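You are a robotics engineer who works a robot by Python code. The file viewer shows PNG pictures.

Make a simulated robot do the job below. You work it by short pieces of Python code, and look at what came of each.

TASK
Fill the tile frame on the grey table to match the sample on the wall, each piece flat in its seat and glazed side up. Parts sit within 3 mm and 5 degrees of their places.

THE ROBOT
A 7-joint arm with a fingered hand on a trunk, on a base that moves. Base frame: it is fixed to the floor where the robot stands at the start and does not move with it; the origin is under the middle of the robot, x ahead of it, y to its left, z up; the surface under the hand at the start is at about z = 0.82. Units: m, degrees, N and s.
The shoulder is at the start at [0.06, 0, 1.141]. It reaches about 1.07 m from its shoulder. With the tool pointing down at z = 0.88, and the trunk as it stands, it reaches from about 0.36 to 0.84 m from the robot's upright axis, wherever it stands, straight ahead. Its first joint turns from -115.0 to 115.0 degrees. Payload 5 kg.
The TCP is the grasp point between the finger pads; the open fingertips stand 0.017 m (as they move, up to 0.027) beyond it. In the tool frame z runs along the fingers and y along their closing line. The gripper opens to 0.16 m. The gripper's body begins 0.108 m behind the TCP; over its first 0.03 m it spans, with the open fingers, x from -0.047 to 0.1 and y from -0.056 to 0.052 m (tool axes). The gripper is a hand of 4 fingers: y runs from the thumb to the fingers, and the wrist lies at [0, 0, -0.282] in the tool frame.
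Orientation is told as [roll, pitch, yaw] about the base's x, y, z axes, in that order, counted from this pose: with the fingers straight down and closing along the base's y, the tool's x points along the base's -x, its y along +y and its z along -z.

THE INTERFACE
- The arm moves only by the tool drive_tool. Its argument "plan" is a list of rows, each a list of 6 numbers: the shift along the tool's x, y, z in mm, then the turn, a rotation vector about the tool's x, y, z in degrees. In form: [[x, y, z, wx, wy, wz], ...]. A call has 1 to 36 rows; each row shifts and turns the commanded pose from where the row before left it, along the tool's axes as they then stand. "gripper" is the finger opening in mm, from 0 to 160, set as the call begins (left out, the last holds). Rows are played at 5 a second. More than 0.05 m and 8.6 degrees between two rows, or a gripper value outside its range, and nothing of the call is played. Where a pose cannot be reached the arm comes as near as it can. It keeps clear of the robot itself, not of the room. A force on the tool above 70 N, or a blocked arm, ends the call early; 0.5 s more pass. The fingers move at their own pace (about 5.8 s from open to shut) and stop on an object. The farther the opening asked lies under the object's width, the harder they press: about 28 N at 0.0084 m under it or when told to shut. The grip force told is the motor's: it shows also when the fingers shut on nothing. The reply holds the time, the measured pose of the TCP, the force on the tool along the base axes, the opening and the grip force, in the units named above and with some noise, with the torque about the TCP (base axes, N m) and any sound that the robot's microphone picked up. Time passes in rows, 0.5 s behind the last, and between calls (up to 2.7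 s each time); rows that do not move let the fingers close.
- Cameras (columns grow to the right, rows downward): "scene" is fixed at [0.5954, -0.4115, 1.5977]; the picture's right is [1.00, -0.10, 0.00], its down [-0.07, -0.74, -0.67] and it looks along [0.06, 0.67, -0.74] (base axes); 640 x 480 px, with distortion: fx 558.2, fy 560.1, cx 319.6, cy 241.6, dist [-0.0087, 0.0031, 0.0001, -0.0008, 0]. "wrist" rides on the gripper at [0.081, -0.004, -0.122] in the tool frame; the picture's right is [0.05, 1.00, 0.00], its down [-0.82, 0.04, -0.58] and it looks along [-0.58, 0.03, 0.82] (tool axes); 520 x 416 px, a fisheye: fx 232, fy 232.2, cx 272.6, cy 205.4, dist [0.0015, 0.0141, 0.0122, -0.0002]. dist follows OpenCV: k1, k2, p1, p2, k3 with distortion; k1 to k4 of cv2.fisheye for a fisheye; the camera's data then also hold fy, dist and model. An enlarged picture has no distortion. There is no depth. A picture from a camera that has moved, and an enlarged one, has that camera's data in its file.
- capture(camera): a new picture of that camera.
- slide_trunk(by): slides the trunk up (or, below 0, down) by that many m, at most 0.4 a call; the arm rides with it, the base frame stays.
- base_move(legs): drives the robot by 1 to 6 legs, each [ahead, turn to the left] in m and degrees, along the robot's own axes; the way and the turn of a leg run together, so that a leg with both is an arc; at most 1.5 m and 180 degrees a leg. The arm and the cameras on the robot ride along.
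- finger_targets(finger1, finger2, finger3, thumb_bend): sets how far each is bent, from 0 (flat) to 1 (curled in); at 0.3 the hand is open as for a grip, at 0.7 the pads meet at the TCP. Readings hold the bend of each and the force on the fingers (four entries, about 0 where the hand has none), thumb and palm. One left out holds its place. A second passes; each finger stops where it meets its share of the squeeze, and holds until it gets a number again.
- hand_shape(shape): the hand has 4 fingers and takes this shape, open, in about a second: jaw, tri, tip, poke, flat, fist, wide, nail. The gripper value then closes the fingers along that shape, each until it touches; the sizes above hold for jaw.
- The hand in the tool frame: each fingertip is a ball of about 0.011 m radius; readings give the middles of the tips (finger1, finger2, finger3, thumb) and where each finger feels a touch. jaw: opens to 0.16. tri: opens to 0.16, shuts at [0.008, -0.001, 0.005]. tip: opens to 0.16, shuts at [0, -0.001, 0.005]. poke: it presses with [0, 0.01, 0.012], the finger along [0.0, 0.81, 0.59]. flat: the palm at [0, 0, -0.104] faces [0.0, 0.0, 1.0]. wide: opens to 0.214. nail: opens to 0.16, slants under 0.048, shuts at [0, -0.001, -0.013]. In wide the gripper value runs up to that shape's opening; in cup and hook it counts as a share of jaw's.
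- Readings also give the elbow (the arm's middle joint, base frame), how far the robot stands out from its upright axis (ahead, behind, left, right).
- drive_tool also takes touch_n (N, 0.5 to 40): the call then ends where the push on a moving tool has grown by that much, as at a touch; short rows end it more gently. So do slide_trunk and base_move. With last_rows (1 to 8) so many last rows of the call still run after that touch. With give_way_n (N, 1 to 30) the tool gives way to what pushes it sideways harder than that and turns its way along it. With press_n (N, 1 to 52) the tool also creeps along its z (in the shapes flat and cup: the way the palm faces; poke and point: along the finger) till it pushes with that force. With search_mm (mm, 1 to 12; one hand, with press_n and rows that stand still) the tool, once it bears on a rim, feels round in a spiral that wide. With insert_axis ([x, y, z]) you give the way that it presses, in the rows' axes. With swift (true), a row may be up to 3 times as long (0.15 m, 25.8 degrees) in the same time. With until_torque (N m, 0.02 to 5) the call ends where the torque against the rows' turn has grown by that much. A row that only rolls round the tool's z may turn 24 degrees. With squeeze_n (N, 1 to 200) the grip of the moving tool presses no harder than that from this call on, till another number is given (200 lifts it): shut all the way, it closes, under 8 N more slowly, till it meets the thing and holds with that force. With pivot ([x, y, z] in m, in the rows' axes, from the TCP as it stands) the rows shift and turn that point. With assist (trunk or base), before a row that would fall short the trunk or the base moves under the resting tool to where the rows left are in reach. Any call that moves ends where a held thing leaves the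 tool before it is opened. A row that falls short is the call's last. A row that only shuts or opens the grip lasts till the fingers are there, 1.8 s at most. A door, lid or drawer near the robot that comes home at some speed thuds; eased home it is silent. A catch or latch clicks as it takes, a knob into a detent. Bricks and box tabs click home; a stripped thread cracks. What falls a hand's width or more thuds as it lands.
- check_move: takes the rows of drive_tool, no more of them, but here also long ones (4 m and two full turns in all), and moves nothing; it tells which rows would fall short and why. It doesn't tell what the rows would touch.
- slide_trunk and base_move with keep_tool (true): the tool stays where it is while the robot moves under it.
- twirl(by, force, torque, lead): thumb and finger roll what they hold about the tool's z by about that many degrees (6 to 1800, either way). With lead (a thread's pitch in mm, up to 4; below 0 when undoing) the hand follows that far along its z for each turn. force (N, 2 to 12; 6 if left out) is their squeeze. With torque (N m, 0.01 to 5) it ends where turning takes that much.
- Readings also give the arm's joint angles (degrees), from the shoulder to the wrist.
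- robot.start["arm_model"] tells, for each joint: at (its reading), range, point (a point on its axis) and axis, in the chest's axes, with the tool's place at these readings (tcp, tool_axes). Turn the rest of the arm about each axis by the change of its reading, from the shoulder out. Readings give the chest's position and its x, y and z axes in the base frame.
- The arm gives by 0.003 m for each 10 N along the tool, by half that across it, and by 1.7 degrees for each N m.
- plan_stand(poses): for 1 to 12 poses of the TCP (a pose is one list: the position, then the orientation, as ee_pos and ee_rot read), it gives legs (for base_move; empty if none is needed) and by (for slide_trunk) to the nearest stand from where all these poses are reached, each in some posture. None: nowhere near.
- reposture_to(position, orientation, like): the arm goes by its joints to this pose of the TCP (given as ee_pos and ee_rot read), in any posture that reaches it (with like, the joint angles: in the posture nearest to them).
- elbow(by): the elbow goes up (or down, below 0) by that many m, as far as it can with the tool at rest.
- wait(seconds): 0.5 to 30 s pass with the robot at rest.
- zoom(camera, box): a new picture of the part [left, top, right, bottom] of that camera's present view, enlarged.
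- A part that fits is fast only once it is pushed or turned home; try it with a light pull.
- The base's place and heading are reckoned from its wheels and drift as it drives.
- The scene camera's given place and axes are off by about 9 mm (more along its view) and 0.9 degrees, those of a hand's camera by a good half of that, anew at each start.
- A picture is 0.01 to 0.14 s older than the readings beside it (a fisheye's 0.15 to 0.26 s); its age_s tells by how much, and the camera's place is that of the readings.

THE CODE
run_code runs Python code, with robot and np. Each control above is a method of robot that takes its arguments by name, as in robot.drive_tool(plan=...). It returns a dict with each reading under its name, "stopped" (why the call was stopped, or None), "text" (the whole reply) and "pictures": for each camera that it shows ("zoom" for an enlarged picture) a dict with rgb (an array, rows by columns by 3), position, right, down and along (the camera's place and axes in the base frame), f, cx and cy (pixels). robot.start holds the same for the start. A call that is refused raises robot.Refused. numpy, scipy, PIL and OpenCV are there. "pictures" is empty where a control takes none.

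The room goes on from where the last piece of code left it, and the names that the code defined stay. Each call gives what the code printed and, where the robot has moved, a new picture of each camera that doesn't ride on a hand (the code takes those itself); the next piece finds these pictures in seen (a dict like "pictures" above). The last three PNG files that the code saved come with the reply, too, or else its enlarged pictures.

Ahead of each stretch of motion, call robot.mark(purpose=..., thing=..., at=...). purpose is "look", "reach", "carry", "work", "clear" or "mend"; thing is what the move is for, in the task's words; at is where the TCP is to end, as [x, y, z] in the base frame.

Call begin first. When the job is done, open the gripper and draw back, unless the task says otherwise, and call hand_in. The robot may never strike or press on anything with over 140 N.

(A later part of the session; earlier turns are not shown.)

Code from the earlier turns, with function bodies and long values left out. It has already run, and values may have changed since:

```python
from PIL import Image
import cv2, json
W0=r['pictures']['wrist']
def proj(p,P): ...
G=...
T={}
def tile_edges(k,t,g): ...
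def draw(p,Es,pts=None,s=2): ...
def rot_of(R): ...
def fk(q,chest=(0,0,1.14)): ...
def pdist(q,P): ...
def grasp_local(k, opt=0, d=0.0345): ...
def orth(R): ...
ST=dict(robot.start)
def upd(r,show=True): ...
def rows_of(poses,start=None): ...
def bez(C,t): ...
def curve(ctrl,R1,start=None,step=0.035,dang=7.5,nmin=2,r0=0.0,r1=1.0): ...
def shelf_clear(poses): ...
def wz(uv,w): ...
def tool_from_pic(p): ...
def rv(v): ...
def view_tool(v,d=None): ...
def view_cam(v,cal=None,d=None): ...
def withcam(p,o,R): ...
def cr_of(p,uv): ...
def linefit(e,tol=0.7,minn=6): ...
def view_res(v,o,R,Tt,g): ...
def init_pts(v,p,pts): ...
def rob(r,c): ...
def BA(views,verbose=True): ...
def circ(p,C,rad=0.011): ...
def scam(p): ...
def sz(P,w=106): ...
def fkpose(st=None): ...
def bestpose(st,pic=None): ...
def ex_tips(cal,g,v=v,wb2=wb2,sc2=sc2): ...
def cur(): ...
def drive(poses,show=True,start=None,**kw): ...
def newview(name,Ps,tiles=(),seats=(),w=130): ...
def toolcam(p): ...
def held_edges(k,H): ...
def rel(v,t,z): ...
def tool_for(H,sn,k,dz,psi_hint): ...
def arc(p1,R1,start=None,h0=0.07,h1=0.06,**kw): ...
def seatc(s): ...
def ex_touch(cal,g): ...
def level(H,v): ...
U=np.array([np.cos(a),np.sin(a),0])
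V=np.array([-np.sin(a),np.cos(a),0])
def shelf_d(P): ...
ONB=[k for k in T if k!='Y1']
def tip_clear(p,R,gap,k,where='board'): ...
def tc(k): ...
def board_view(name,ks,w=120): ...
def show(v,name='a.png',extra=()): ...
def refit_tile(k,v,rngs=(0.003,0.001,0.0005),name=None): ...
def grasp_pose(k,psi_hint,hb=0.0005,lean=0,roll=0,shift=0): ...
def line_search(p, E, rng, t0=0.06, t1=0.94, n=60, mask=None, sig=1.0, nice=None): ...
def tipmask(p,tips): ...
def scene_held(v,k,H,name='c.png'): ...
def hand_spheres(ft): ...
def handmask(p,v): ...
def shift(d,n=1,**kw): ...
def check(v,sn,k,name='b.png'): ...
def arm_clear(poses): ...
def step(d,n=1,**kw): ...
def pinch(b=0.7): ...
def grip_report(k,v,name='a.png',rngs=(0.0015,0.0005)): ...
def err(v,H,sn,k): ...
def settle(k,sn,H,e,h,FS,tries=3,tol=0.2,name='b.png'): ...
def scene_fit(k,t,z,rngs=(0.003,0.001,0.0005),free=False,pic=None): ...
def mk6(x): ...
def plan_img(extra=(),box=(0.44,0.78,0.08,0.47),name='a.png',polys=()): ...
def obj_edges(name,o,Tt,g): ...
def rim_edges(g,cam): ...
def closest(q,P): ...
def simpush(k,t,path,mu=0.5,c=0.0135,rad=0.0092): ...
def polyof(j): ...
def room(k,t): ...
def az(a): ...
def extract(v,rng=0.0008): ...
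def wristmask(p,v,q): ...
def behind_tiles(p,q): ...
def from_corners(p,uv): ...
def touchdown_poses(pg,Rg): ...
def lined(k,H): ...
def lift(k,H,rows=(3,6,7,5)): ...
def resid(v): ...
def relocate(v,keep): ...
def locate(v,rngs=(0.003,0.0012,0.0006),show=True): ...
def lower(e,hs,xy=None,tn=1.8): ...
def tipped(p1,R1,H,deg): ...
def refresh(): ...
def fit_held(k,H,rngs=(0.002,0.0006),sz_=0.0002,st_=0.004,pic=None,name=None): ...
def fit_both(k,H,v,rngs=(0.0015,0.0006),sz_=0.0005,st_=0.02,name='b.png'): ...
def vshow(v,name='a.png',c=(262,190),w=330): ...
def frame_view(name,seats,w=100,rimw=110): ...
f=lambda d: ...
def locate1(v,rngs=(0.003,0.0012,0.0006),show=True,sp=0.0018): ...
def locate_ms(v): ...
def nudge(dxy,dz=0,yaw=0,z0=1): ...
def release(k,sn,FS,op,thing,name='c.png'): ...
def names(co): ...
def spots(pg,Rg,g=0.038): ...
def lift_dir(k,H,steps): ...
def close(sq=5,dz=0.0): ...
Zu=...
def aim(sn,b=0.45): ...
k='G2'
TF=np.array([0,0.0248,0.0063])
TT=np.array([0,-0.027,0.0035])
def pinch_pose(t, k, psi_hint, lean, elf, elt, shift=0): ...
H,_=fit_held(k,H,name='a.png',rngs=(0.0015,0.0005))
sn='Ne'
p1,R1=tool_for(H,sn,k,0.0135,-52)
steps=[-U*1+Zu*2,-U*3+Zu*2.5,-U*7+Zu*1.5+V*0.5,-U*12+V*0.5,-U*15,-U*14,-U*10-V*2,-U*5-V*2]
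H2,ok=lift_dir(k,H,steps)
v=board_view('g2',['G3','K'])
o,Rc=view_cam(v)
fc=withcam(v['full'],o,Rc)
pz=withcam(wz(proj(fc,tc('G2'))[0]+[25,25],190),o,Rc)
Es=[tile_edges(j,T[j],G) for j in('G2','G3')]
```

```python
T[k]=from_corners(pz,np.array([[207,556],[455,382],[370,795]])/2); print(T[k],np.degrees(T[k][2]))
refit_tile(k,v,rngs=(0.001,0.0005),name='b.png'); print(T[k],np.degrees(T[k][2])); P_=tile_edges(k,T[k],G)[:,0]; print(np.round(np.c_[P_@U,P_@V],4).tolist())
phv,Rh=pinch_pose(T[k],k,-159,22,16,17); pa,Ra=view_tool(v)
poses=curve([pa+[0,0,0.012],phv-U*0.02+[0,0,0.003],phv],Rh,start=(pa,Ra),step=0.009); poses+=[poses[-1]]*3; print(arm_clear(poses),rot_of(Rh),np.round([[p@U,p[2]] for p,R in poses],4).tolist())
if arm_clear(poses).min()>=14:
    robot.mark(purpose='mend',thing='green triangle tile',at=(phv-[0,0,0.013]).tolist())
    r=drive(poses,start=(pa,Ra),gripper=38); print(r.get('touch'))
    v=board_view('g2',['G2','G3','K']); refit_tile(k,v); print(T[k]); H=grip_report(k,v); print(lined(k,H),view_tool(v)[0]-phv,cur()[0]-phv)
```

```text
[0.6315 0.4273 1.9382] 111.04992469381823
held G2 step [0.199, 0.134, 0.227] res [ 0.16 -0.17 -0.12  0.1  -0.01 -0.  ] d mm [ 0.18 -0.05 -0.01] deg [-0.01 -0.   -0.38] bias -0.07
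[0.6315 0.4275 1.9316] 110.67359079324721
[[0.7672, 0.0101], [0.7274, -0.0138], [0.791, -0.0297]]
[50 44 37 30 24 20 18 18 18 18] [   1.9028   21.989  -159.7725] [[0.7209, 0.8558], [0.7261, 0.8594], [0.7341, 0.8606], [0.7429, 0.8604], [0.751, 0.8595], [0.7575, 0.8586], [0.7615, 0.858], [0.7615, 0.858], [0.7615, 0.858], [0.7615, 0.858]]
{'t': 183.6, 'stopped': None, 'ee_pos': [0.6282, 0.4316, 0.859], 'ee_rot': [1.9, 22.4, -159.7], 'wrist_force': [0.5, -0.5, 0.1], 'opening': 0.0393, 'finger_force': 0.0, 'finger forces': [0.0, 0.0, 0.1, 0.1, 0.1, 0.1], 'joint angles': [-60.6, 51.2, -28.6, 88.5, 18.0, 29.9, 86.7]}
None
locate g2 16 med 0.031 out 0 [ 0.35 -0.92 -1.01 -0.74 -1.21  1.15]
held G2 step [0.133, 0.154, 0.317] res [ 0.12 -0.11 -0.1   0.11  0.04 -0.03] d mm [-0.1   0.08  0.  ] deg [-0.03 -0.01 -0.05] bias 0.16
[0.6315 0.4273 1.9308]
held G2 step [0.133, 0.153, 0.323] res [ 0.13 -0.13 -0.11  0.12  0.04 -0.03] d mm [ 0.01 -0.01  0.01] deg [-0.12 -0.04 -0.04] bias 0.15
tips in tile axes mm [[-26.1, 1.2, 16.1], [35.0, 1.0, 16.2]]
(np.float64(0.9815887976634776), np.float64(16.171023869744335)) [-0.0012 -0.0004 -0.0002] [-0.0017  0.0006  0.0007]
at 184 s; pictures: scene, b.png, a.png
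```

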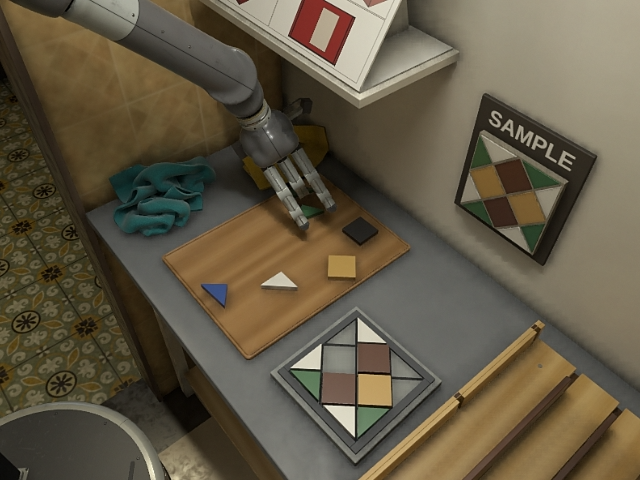

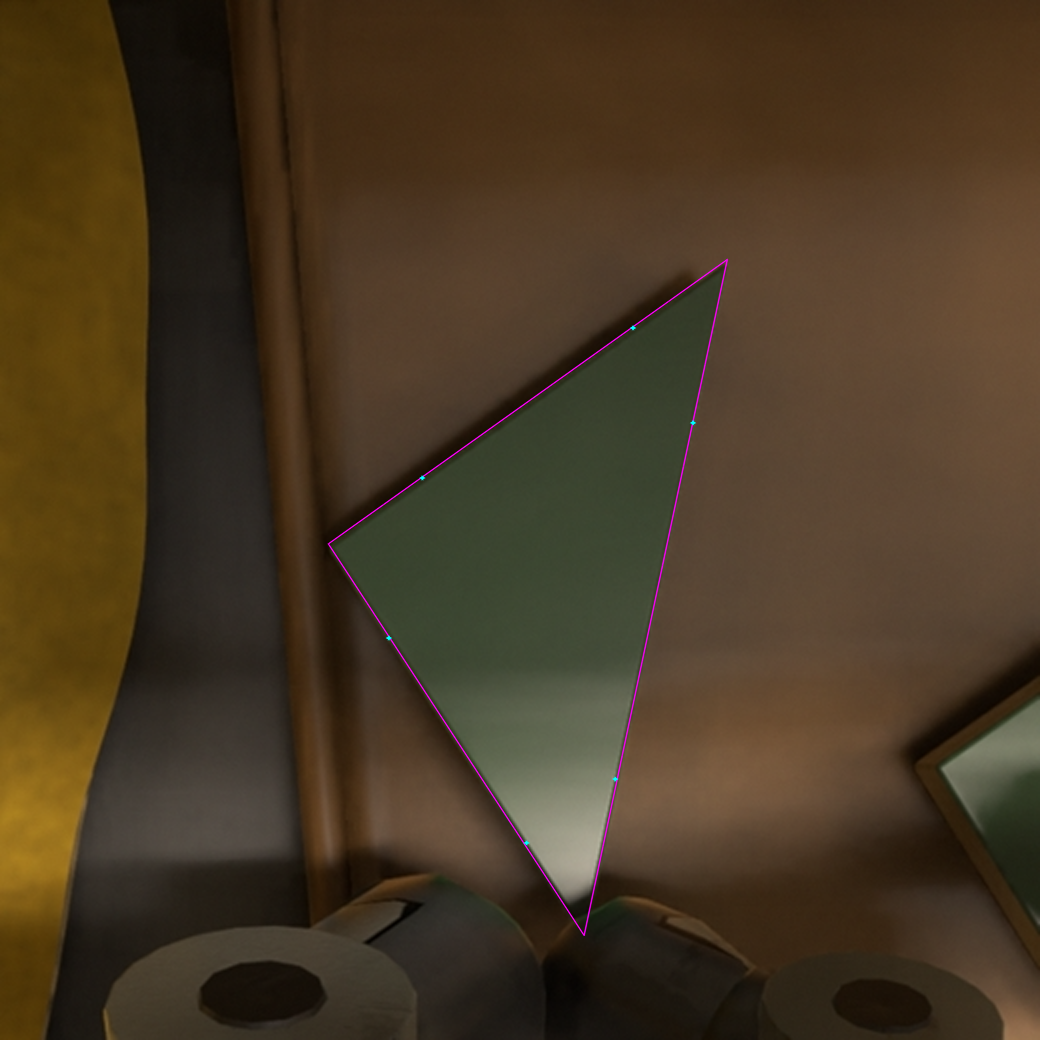

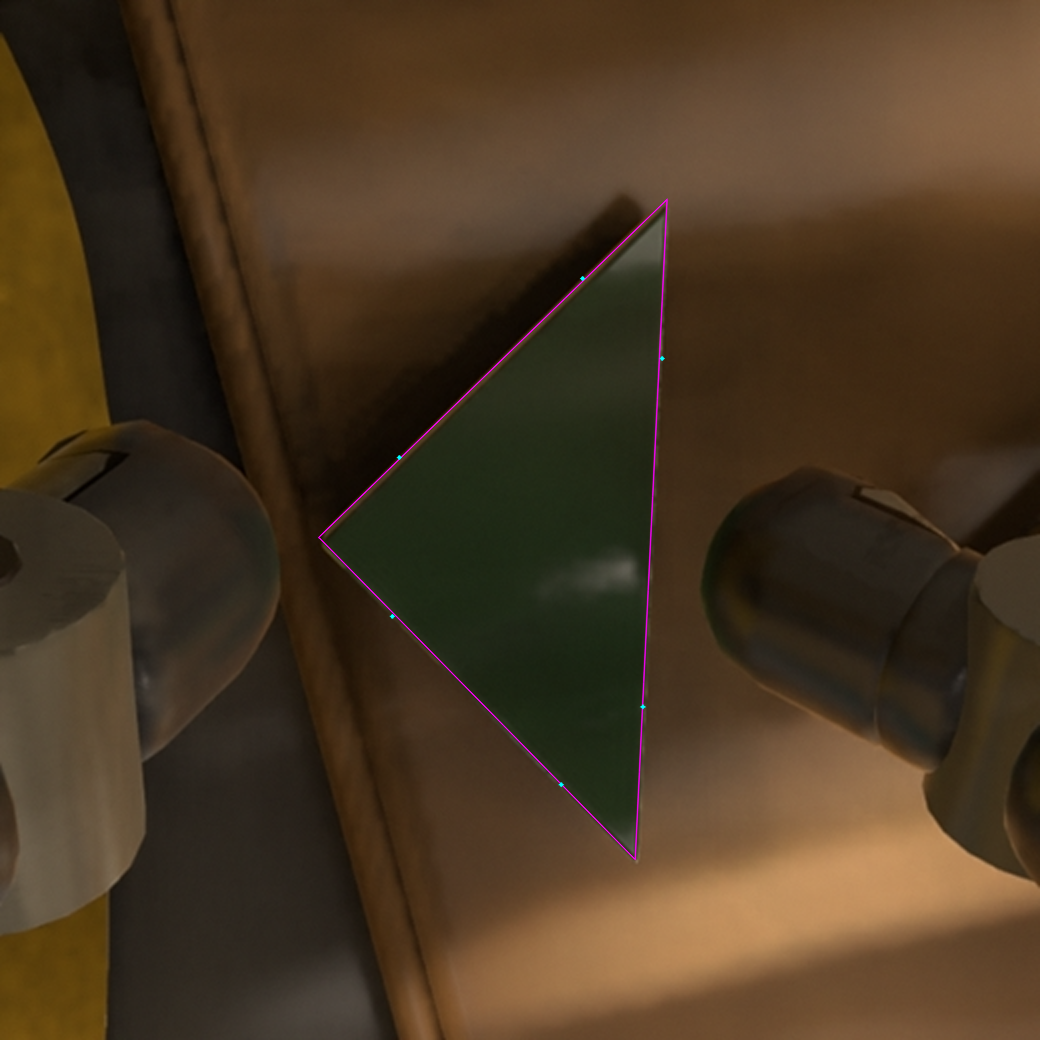

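```python
poses=[pinch_pose(T[k],k,-159,ln,2.4+dz,3.2+dz,shift=1.0) for dz,ln in((9,21.2),(5,20.2),(2.8,19.5),(1.6,19),(0.8,19),(0,19),(-0.7,19),(-1.4,19),(-2.0,19))]
pg,Rg=poses[5]; print(arm_clear(poses),rot_of(Rg))
r=drive(poses,start=view_tool(v),touch_n=2); print(r.get('touch'))
v=board_view('g2',['G2','G3','K']); H=grip_report(k,v); print(lined(k,H),view_tool(v)[0]-pg,cur()[0]-pg,ST['fingertips'])
```

```text
[19 19 17 16 16 17 17 18 18] [   2.1596   18.9875 -159.6767]
{'t': 186.3, 'stopped': "stopped in row 9: the force on the tool changed by as much as was asked; the commanded pose now lies on the row's line, as far along as the tool got", 'ee_pos': [0.6299, 0.4301, 0.8447], 'ee_rot': [2.4, 19.0, -160.0], 'wrist_force': [-0.8, 0.6, 2.3], 'opening': 0.0378, 'finger_force': 0.0, 'finger forces': [0.1, 1.7, 0.0, 0.0, 0.0, 0.0], 'joint angles': [-59.3, 54.0, -28.5, 84.3, 16.4, 35.5, 85.8]}
[None, [-0.0055, 0.0276, 0.0192], None, None]
locate g2 16 med 0.058 out 3 [ 0.4  -0.72 -1.87 -0.43 -0.65  0.82]
held G2 step [0.132, 0.161, 0.325] res [ 0.02 -0.01 -0.04  0.06  0.06 -0.04] d mm [ 0.21 -0.56  0.03] deg [-0.02 -0.02 -0.26] bias 0.25
tips in tile axes mm [[-28.0, -0.1, 1.4], [33.2, -0.5, 1.0]]
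(np.float64(-0.46312218074310146), np.float64(0.9614808607347237)) [ 0.0009 -0.0002 -0.0014] [0.0003 0.0005 0.0003] [[0.0307, 0.1235, -0.0129], [-0.0002, 0.0291, 0.0061], [-0.0295, 0.1248, -0.0145], [-0.0001, -0.032, 0.004]]
at 186 s; pictures: scene, a.png
```

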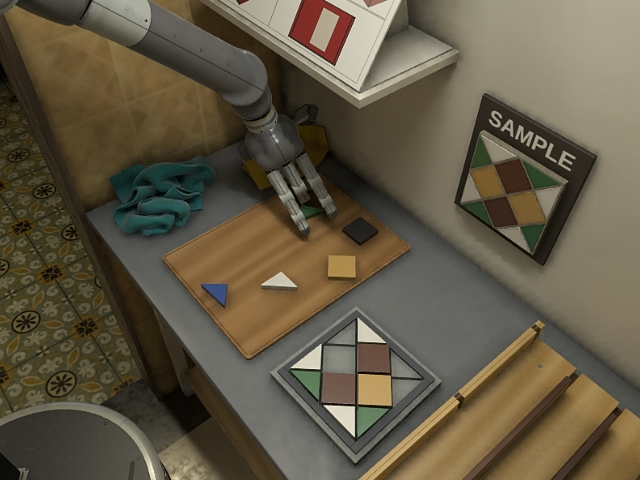

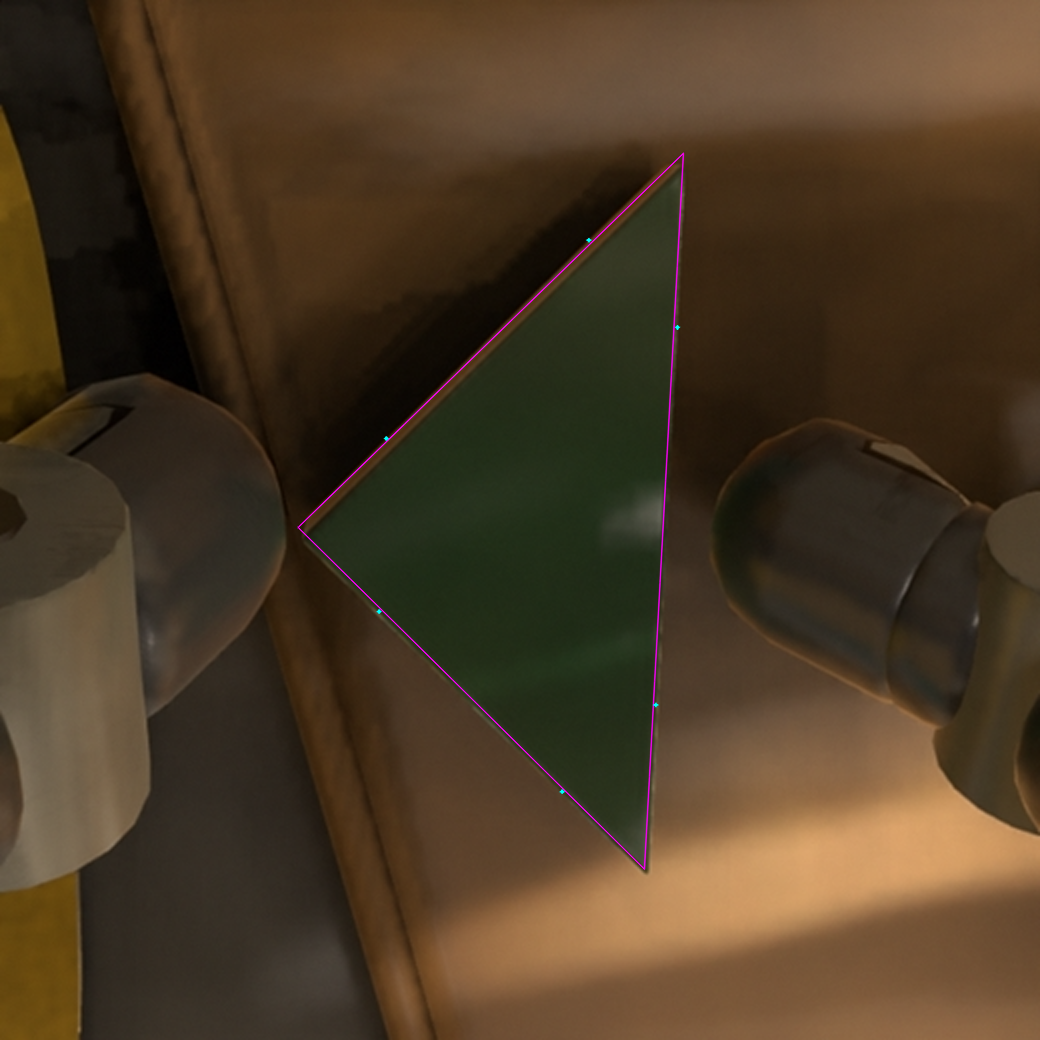

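```python
def greenpic(p):
    a=cv2.GaussianBlur(np.asarray(p['rgb']).astype(np.float32),(0,0),0.7); g_=np.clip(128+6*(a[...,1]-0.85*a[...,0]),0,255); return {**p,'rgb':np.repeat(g_[...,None],3,2).astype(np.uint8)}
def fit_green(k,H,name='a.png',rngs=(0.0015,0.0006),sz_=0.001,st_=0.004):
    p=wz(proj(toolcam(W0),H[0])[0],130); H2,_=fit_held(k,H,rngs=rngs,sz_=sz_,st_=st_,pic={**greenpic(p),'tips':ST['fingertips']})
    pc=toolcam(p); Image.fromarray(np.hstack([(255*(draw(pc,[held_edges(k,H2)])/255.)**0.6).astype(np.uint8),draw(greenpic(pc),[held_edges(k,H2)])])[100:940]).save(name)
    ft=np.array([TF,TT]); print('closed tips in tile axes',np.round((ft-H2[0])@H2[1]*1000,1).tolist()); return H2
H=fit_green(k,H)
```

```text
held G2 step [0.203, 0.189, 0.331] res [ 0.    0.   -0.03  0.03  0.04 -0.04] d mm [-0.22  0.84  0.02] deg [-0.01 -0.01  0.31] bias 0.1
closed tips in tile axes [[-23.5, -0.9, 1.0], [28.4, -1.2, 1.6]]
at 186 s; pictures: none, as the robot has not moved
```

View /tmp/a.png

```text
The path /tmp/a.png does not exist. Please provide a valid path.
```

```python
import os; print(os.getcwd()); im=Image.open('a.png'); print(im.size); im.resize((1664,672)).save('b.png')
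```

```text
/workdir/runs/start0
(2080, 840)
at 186 s; pictures: b.png
```

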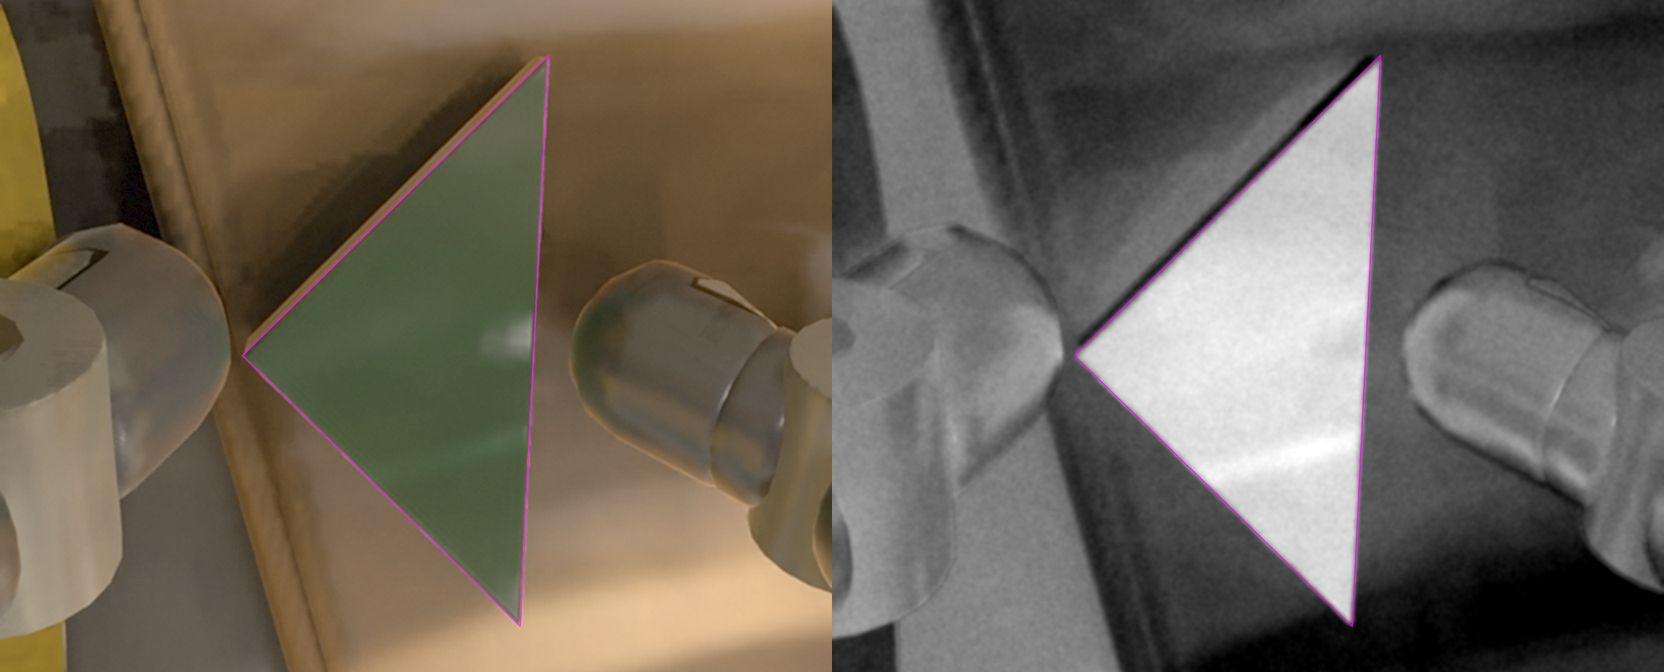

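```python
def fit_green(k,H,name='a.png',rngs=(0.0015,0.0006),sz_=0.001,st_=0.004):
    p=wz(proj(toolcam(W0),H[0])[0],130); H2,_=fit_held(k,H,rngs=rngs,sz_=sz_,st_=st_,pic={**greenpic(p),'tips':ST['fingertips']})
    pc=toolcam(p); Image.fromarray((255*(draw(pc,[held_edges(k,H2)])/255.)**0.6).astype(np.uint8)).save(name)
    ft=np.array([TF,TT]); print('closed tips in tile axes',np.round((ft-H2[0])@H2[1]*1000,1).tolist()); return H2
d_=az(200.6)[:2]*0.9; nudge(d_,0.5,z0=3)
H=fit_green(k,H); q_=(np.array([TF,TT])-H[0])@H[1]*1000
if abs(q_[1,1])<0.75:
    close(sq=5); H=fit_green(k,H,'b.png',sz_=0.0003); print(lined(k,H))
```

```text
{'t': 187.1, 'stopped': None, 'ee_pos': [0.6299, 0.4301, 0.8447], 'ee_rot': [2.3, 19.0, -159.9], 'wrist_force': [-0.4, -0.1, 1.1], 'opening': 0.0388, 'finger_force': 0.0, 'finger forces': [0.0, 0.4, 0.0, 0.1, 0.0, 0.0], 'joint angles': [-59.3, 54.0, -28.5, 84.4, 16.4, 35.4, 85.8]}
[None, [-0.0061, 0.0283, 0.0189], None, None]
held G2 step [0.19, 0.176, 0.291] res [ 0.01 -0.01 -0.03  0.03  0.03 -0.03] d mm [-0.04 -0.16 -0.06] deg [-0.02 -0.01 -0.01] bias 0.08
closed tips in tile axes [[-23.4, -0.8, 1.1], [28.5, -1.0, 1.7]]
at 187 s; pictures: scene, a.png
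```

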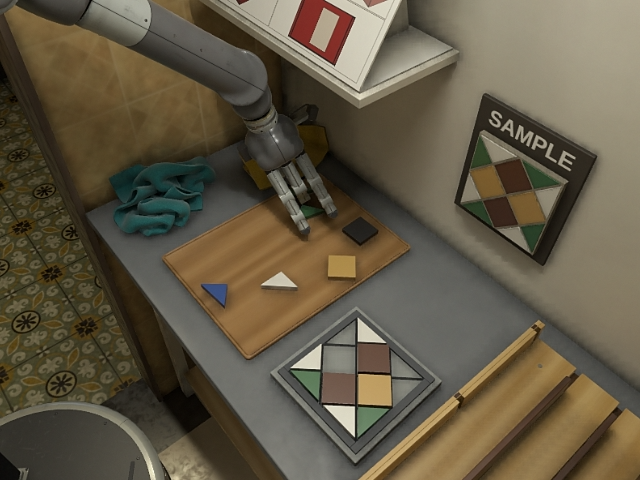

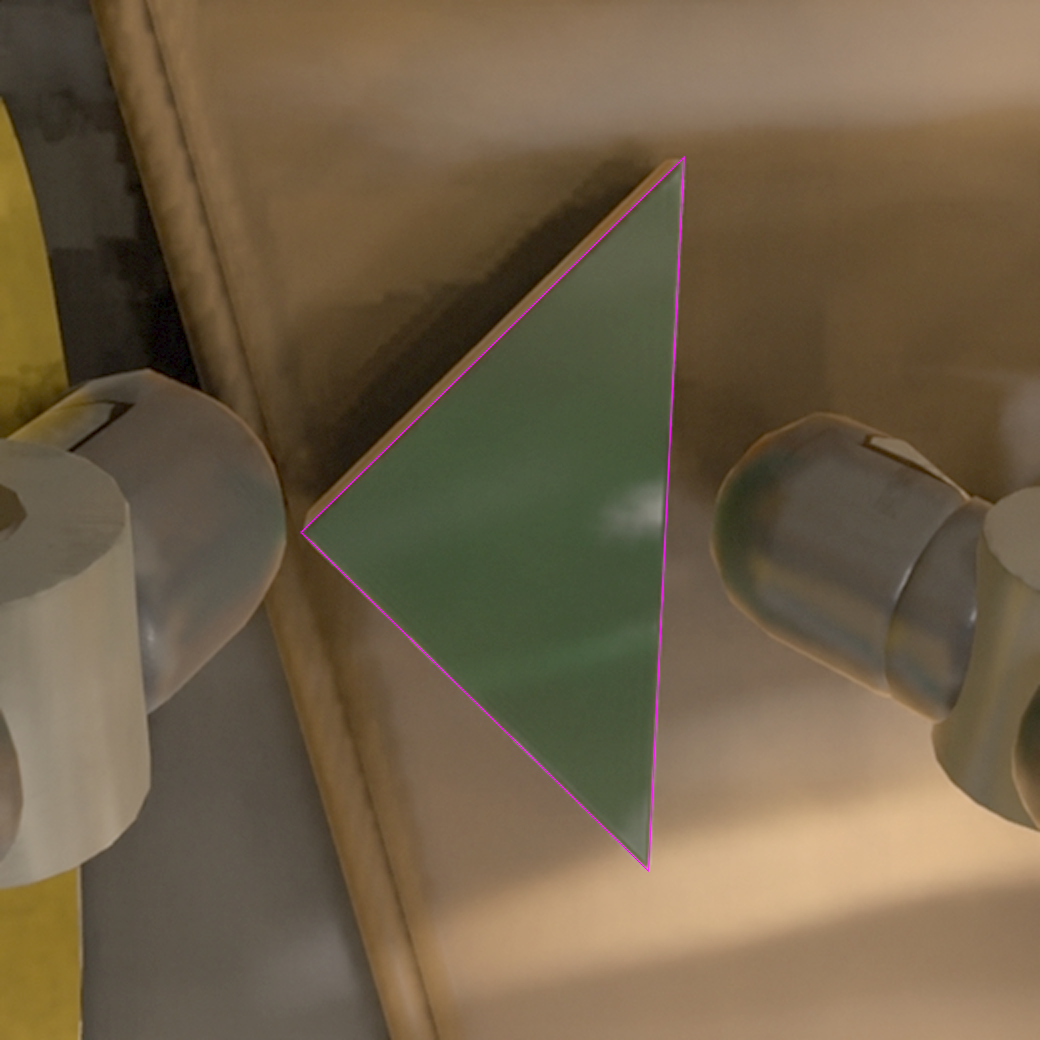

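```python
nudge(az(200.6)[:2]*0.7,0.5,z0=3)
H=fit_green(k,H); q_=(np.array([TF,TT])-H[0])@H[1]*1000
if abs(q_[1,1])<0.95:
    close(sq=5); H=fit_green(k,H,'b.png',sz_=0.0003); print(lined(k,H))
```

```text
{'t': 188.0, 'stopped': None, 'ee_pos': [0.628, 0.4293, 0.8446], 'ee_rot': [2.3, 19.0, -159.9], 'wrist_force': [-0.7, 0.0, -0.7], 'opening': 0.0386, 'finger_force': 0.1, 'finger forces': [0.1, 0.3, 0.0, 0.0, 0.0, 0.0], 'joint angles': [-59.3, 53.8, -28.4, 84.7, 16.5, 35.2, 85.8]}
[None, [-0.0063, 0.0281, 0.0189], None, None]
held G2 step [0.195, 0.188, 0.315] res [-0.01  0.01 -0.02  0.02  0.03 -0.03] d mm [ 0.37 -1.27 -0.08] deg [-0.   -0.01 -0.01] bias 0.08
closed tips in tile axes [[-23.8, 0.5, 1.2], [28.1, 0.2, 1.7]]
{'t': 189.3, 'stopped': None, 'ee_pos': [0.6279, 0.4297, 0.8448], 'ee_rot': [2.3, 19.0, -160.0], 'wrist_force': [0.4, 0.0, 0.2], 'opening': 0.0304, 'finger_force': 5.2, 'finger forces': [0.0, 4.1, 0.0, 0.0, 4.5, 0.1], 'joint angles': [-59.3, 53.8, -28.4, 84.7, 16.5, 35.3, 85.7]}
[0.11, 0.63, 0.11, 0.62] [[0.0301, 0.1139, -0.0064], [-0.0003, 0.0234, 0.0062], [-0.0305, 0.1138, -0.0071], [-0.0007, -0.028, 0.0039]] [None, [-0.0013, 0.0155, 0.0065], None, [-0.0007, -0.0187, 0.0069]] [0.18, 0.2, 0.75]
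held G2 step [0.179, 0.163, 0.298] res [-0.01  0.01 -0.04  0.03  0.06 -0.06] d mm [-0.78  0.29 -0.  ] deg [-0.01 -0.01 -0.12] bias 0.08
closed tips in tile axes [[-23.0, 0.2, 1.2], [28.9, 0.0, 1.7]]
(np.float64(-0.13804959349666893), np.float64(1.3186786331244083))
at 189 s; pictures: scene, a.png, b.png
```

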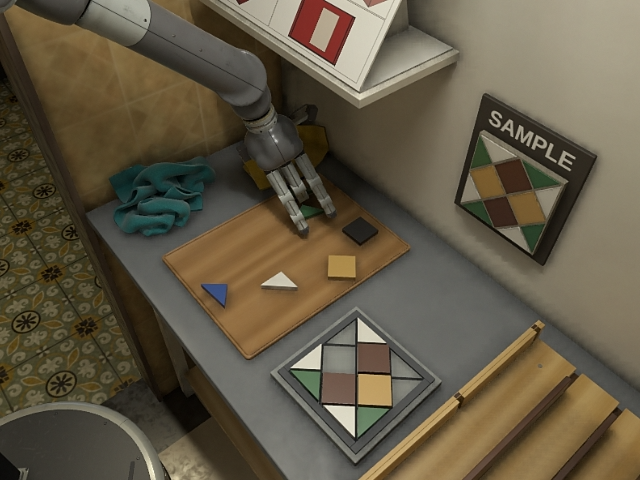

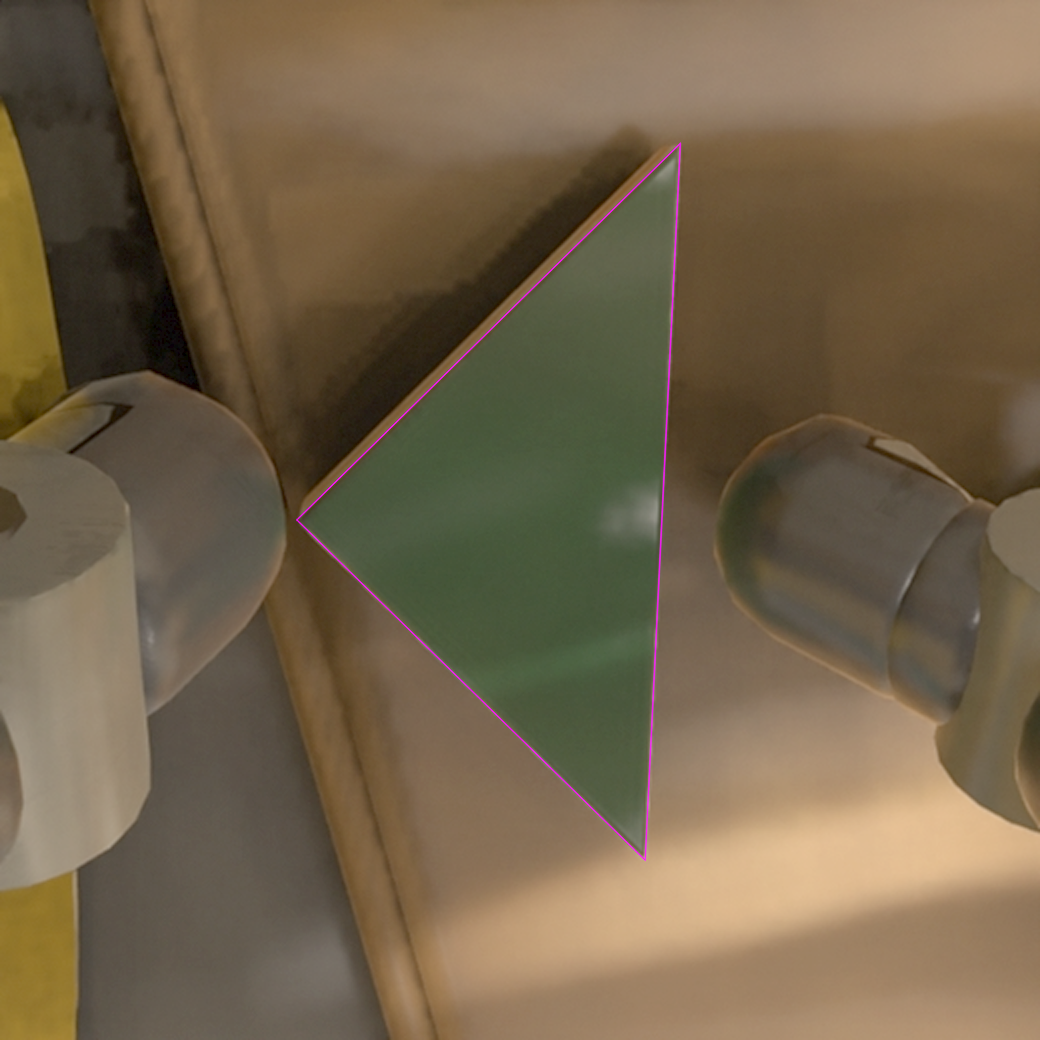

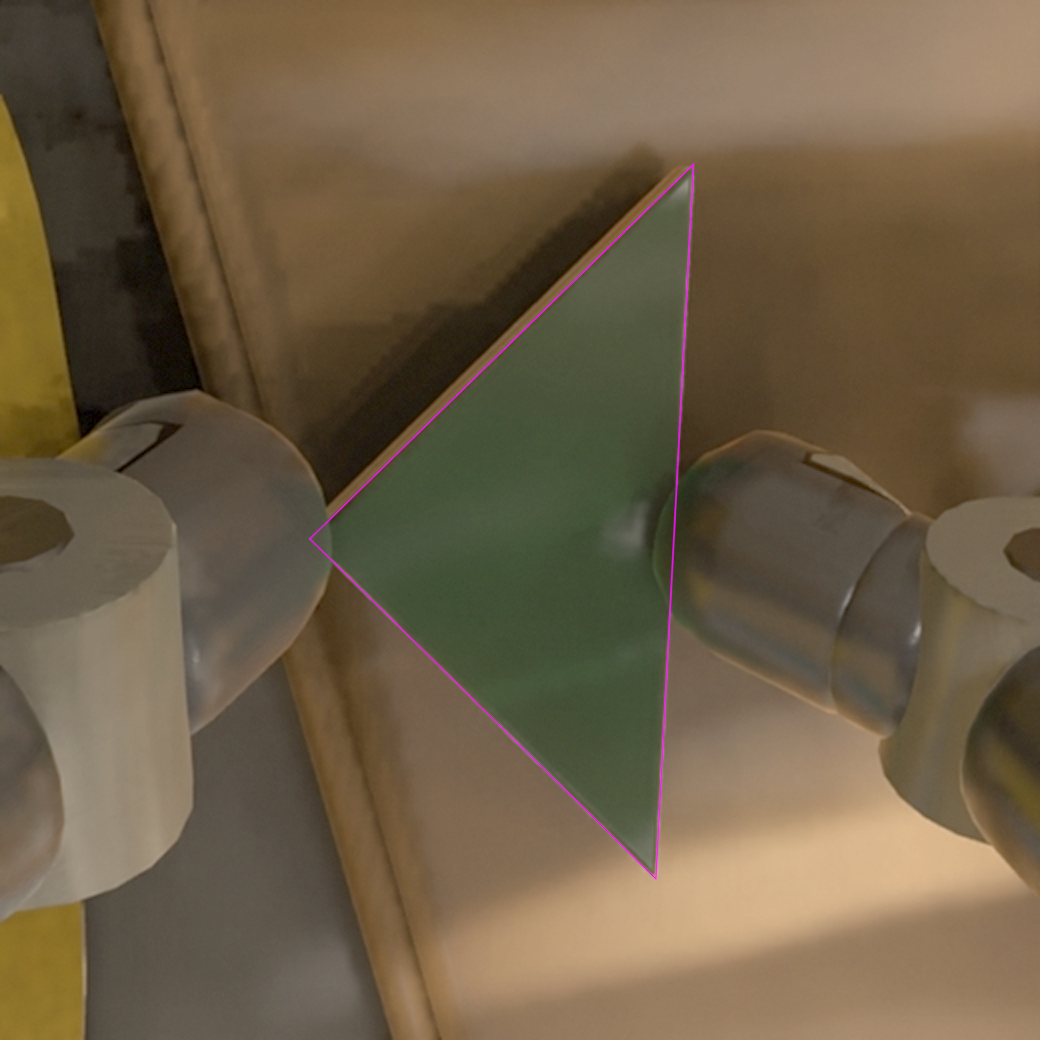

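```python
sn='Ne'; p1,R1=tool_for(H,sn,k,0.015,-52); print(p1,rot_of(R1))
robot.mark(purpose='carry',thing='green triangle tile',at=p1.tolist())
steps=[-U*1.5+Zu*3,-U*5+Zu*4,-U*9+Zu*5,-U*12+Zu*5,-U*12+Zu*4,-U*8+Zu*3]
ac=arm_clear([(cur()[0]+d/1000,cur()[1]) for d in np.cumsum(steps,0)]); print(ac)
if ac.min()>=12:
    Rr=cur()[1]; r=upd(robot.drive_tool(plan=[[*map(float,Rr.T@d),0,0,0] for d in steps])); print(r['bend'],r.get('touch'),r['fingertips'])
    H2=fit_green(k,H,'b.png',sz_=0.0004,st_=0.01)
    pa,Ra=cur(); print(np.round(np.array(r['fingertips'])@Ra.T+pa,4))
```

```text
[0.7704 0.0041 0.8681] [  2.4384  18.9964 -52.6765]
[17 16 17 22 30 35]
{'t': 191.0, 'stopped': None, 'ee_pos': [0.5888, 0.4027, 0.869], 'ee_rot': [2.0, 18.7, -160.0], 'wrist_force': [-0.2, 0.7, -0.3], 'opening': 0.0304, 'finger_force': 5.2, 'finger forces': [0.1, 4.1, 0.0, 0.1, 4.1, 0.0], 'joint angles': [-62.1, 46.2, -29.1, 95.5, 16.8, 31.8, 85.5]}
[0.23, 0.63, 0.22, 0.62] [None, [-0.0006, 0.0154, 0.0069], None, [-0.0009, -0.0183, 0.0059]] [[0.0305, 0.1008, 0.0025], [-0.0003, 0.0234, 0.0062], [-0.0306, 0.1018, 0.0014], [-0.0007, -0.028, 0.0039]]
held G2 step [0.219, 0.256, 0.276] res [-0.02  0.02 -0.    0.    0.02 -0.03] d mm [-0.02 -0.01 -0.01] deg [ 0.09  0.02 -0.01] bias 0.09
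closed tips in tile axes [[-23.0, 0.2, 1.2], [28.9, 0.0, 1.8]]
[[0.6501 0.3172 0.8795]
 [0.5981 0.3804 0.8635]
 [0.5957 0.2963 0.861 ]
 [0.58   0.4286 0.8639]]
at 191 s; pictures: scene, b.png
```

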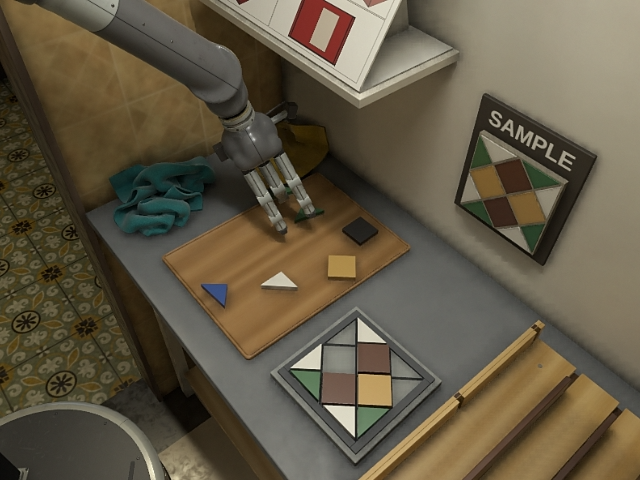

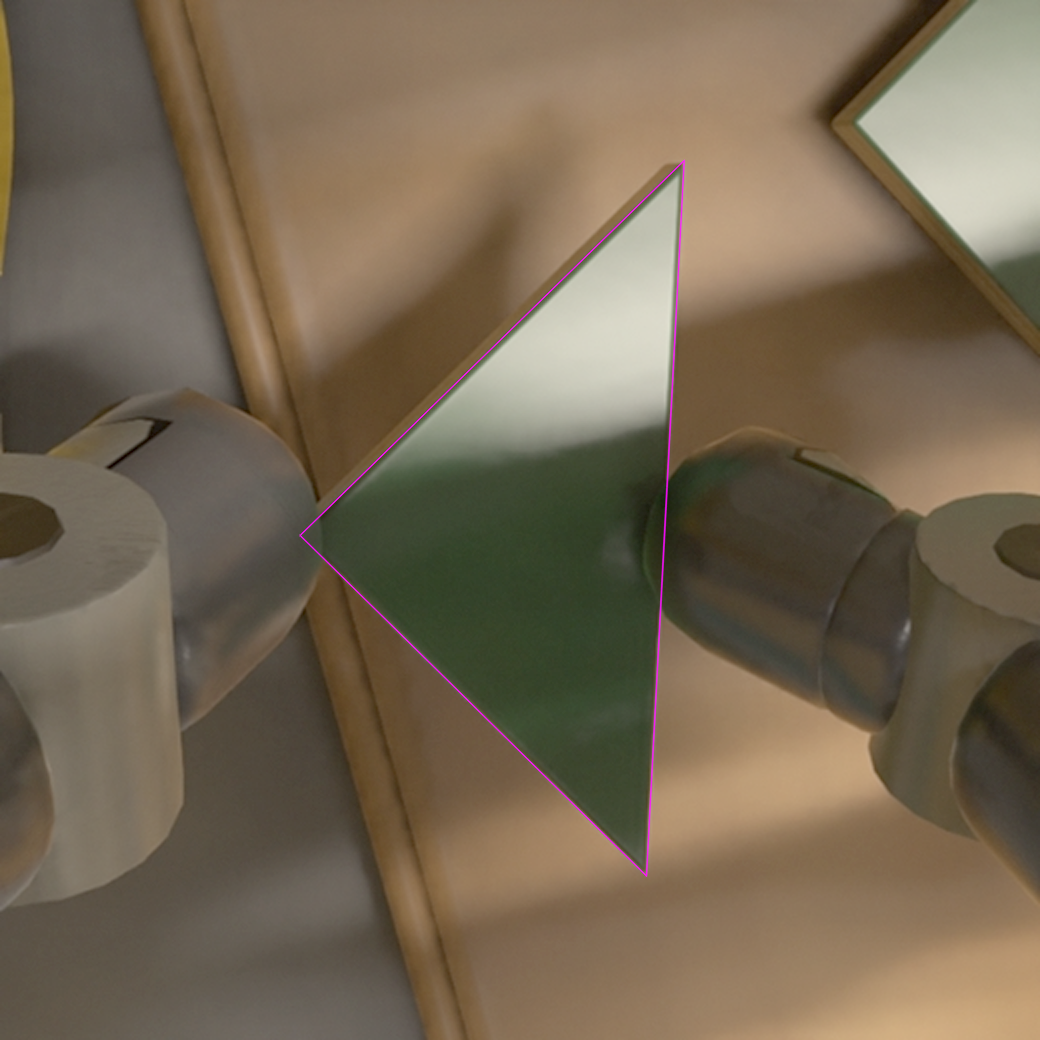

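```python
ONB.remove(k)
p1,R1=tool_for((H2[0],H[1]),sn,k,0.017,-52); p1[:2]+=aim(sn,0.1)/1000
pa,Ra=cur()
poses=curve([pa-U*0.03-V*0.02+[0,0,0.014],U*0.64+V*-0.2+[0,0,0.884],p1+V*0.05+[0,0,0.012],p1+[0,0,0.008],p1],R1,step=0.04,r0=0.1,r1=0.92); poses+=[poses[-1]]*3
ft_=np.array([np.array(ST['fingertips'])@R.T+p for p,R in poses])
ac=arm_clear(poses); print(len(poses),ac,np.round(ft_[:,:,2].min(1),3),np.round((ft_@V).min(),3),np.round([np.degrees(np.arccos(min(1,(R@H2[1])[2,2]))) for p,R in poses],1))
cm=robot.check_move(plan=rows_of(poses))['text']; print(cm[:400])
if ac.min()>=25 and cm.startswith('every'):
    r=drive(poses); print(r['bend'],r.get('touch'))
    FS=['W','Wn','En']
    v=frame_view('f',FS); H3=fit_both(k,H2,v,rngs=(0.001,0.0005),sz_=0.0003,st_=0.008); e=err(v,H3,sn,k); Hg=fit_green(k,H2,sz_=0.0004); err(v,Hg,sn,k)
```

```text
27 [ 37  42  46  52  59  66  71  76  80  81  82  85  94 109 127 146 165 181 193 202 210 220 228 233 233 233 233] [0.863 0.865 0.867 0.869 0.87  0.871 0.872 0.872 0.873 0.873 0.874 0.874 0.874 0.874 0.874 0.873 0.873 0.872 0.872 0.871 0.87  0.869 0.867 0.863 0.863 0.863
 0.863] -0.461 [0.6 0.6 0.6 0.6 0.6 0.5 0.5 0.5 0.4 0.4 0.4 0.3 0.3 0.2 0.2 0.2 0.1 0.1 0.1 0.1 0.1 0.1 0.1 0.1 0.1 0.1 0.1]
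every row is in reach
fingertips at the last pose, as now bent (base frame): [[0.834, 0.087, 0.884], [0.789, 0.02, 0.867], [0.869, 0.042, 0.864], [0.748, -0.011, 0.867]]
{'t': 196.5, 'stopped': None, 'ee_pos': [0.7696, 0.0046, 0.8716], 'ee_rot': [2.4, 19.0, -52.9], 'wrist_force': [0.9, -0.4, -0.1], 'opening': 0.0304, 'finger_force': 4.5, 'finger forces': [0.1, 4.0, 0.0, 0.0, 4.1, 0.0], 'joint angles': [10.7, 70.5, 14.4, 40.3, -27.3, 96.9, -71.3]}
[0.23, 0.63, 0.22, 0.62] [None, [-0.0012, 0.0153, 0.0079], None, [-0.0004, -0.018, 0.006]]
locate f 90 med 0.068 out 6 [-0.24  0.53 -0.52 -0.32  1.65  0.53]
both G2 [0.102, 0.134, 0.235] [0.195] res [-0.15  0.06  0.04 -0.15 -0.01 -0.   -0.04 -0.01] d mm [-0.02  0.27 -0.17] deg [0.23 0.09 0.08] bias [-0.16  0.05]
tile vs seat: xy mm [-0.85 -0.64] height 17.82 yaw 0.02 tilt [-0.19  0.27] gaps [0.05 1.85 0.03] corner z [17.8 18.  17.6]
held G2 step [0.098, 0.119, 0.16] res [-0.02  0.02 -0.03  0.02  0.04 -0.05] d mm [-0.03 -0.11 -0.05] deg [-0.   -0.01 -0.04] bias 0.02
closed tips in tile axes [[-23.0, 0.3, 1.2], [28.9, 0.2, 1.8]]
tile vs seat: xy mm [-1.12 -0.31] height 17.93 yaw -0.1 tilt [0.03 0.14] gaps [ 0.3   1.82 -0.3 ] corner z [18.  18.  17.9]
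at 197 s; pictures: scene, b.png, a.png
```

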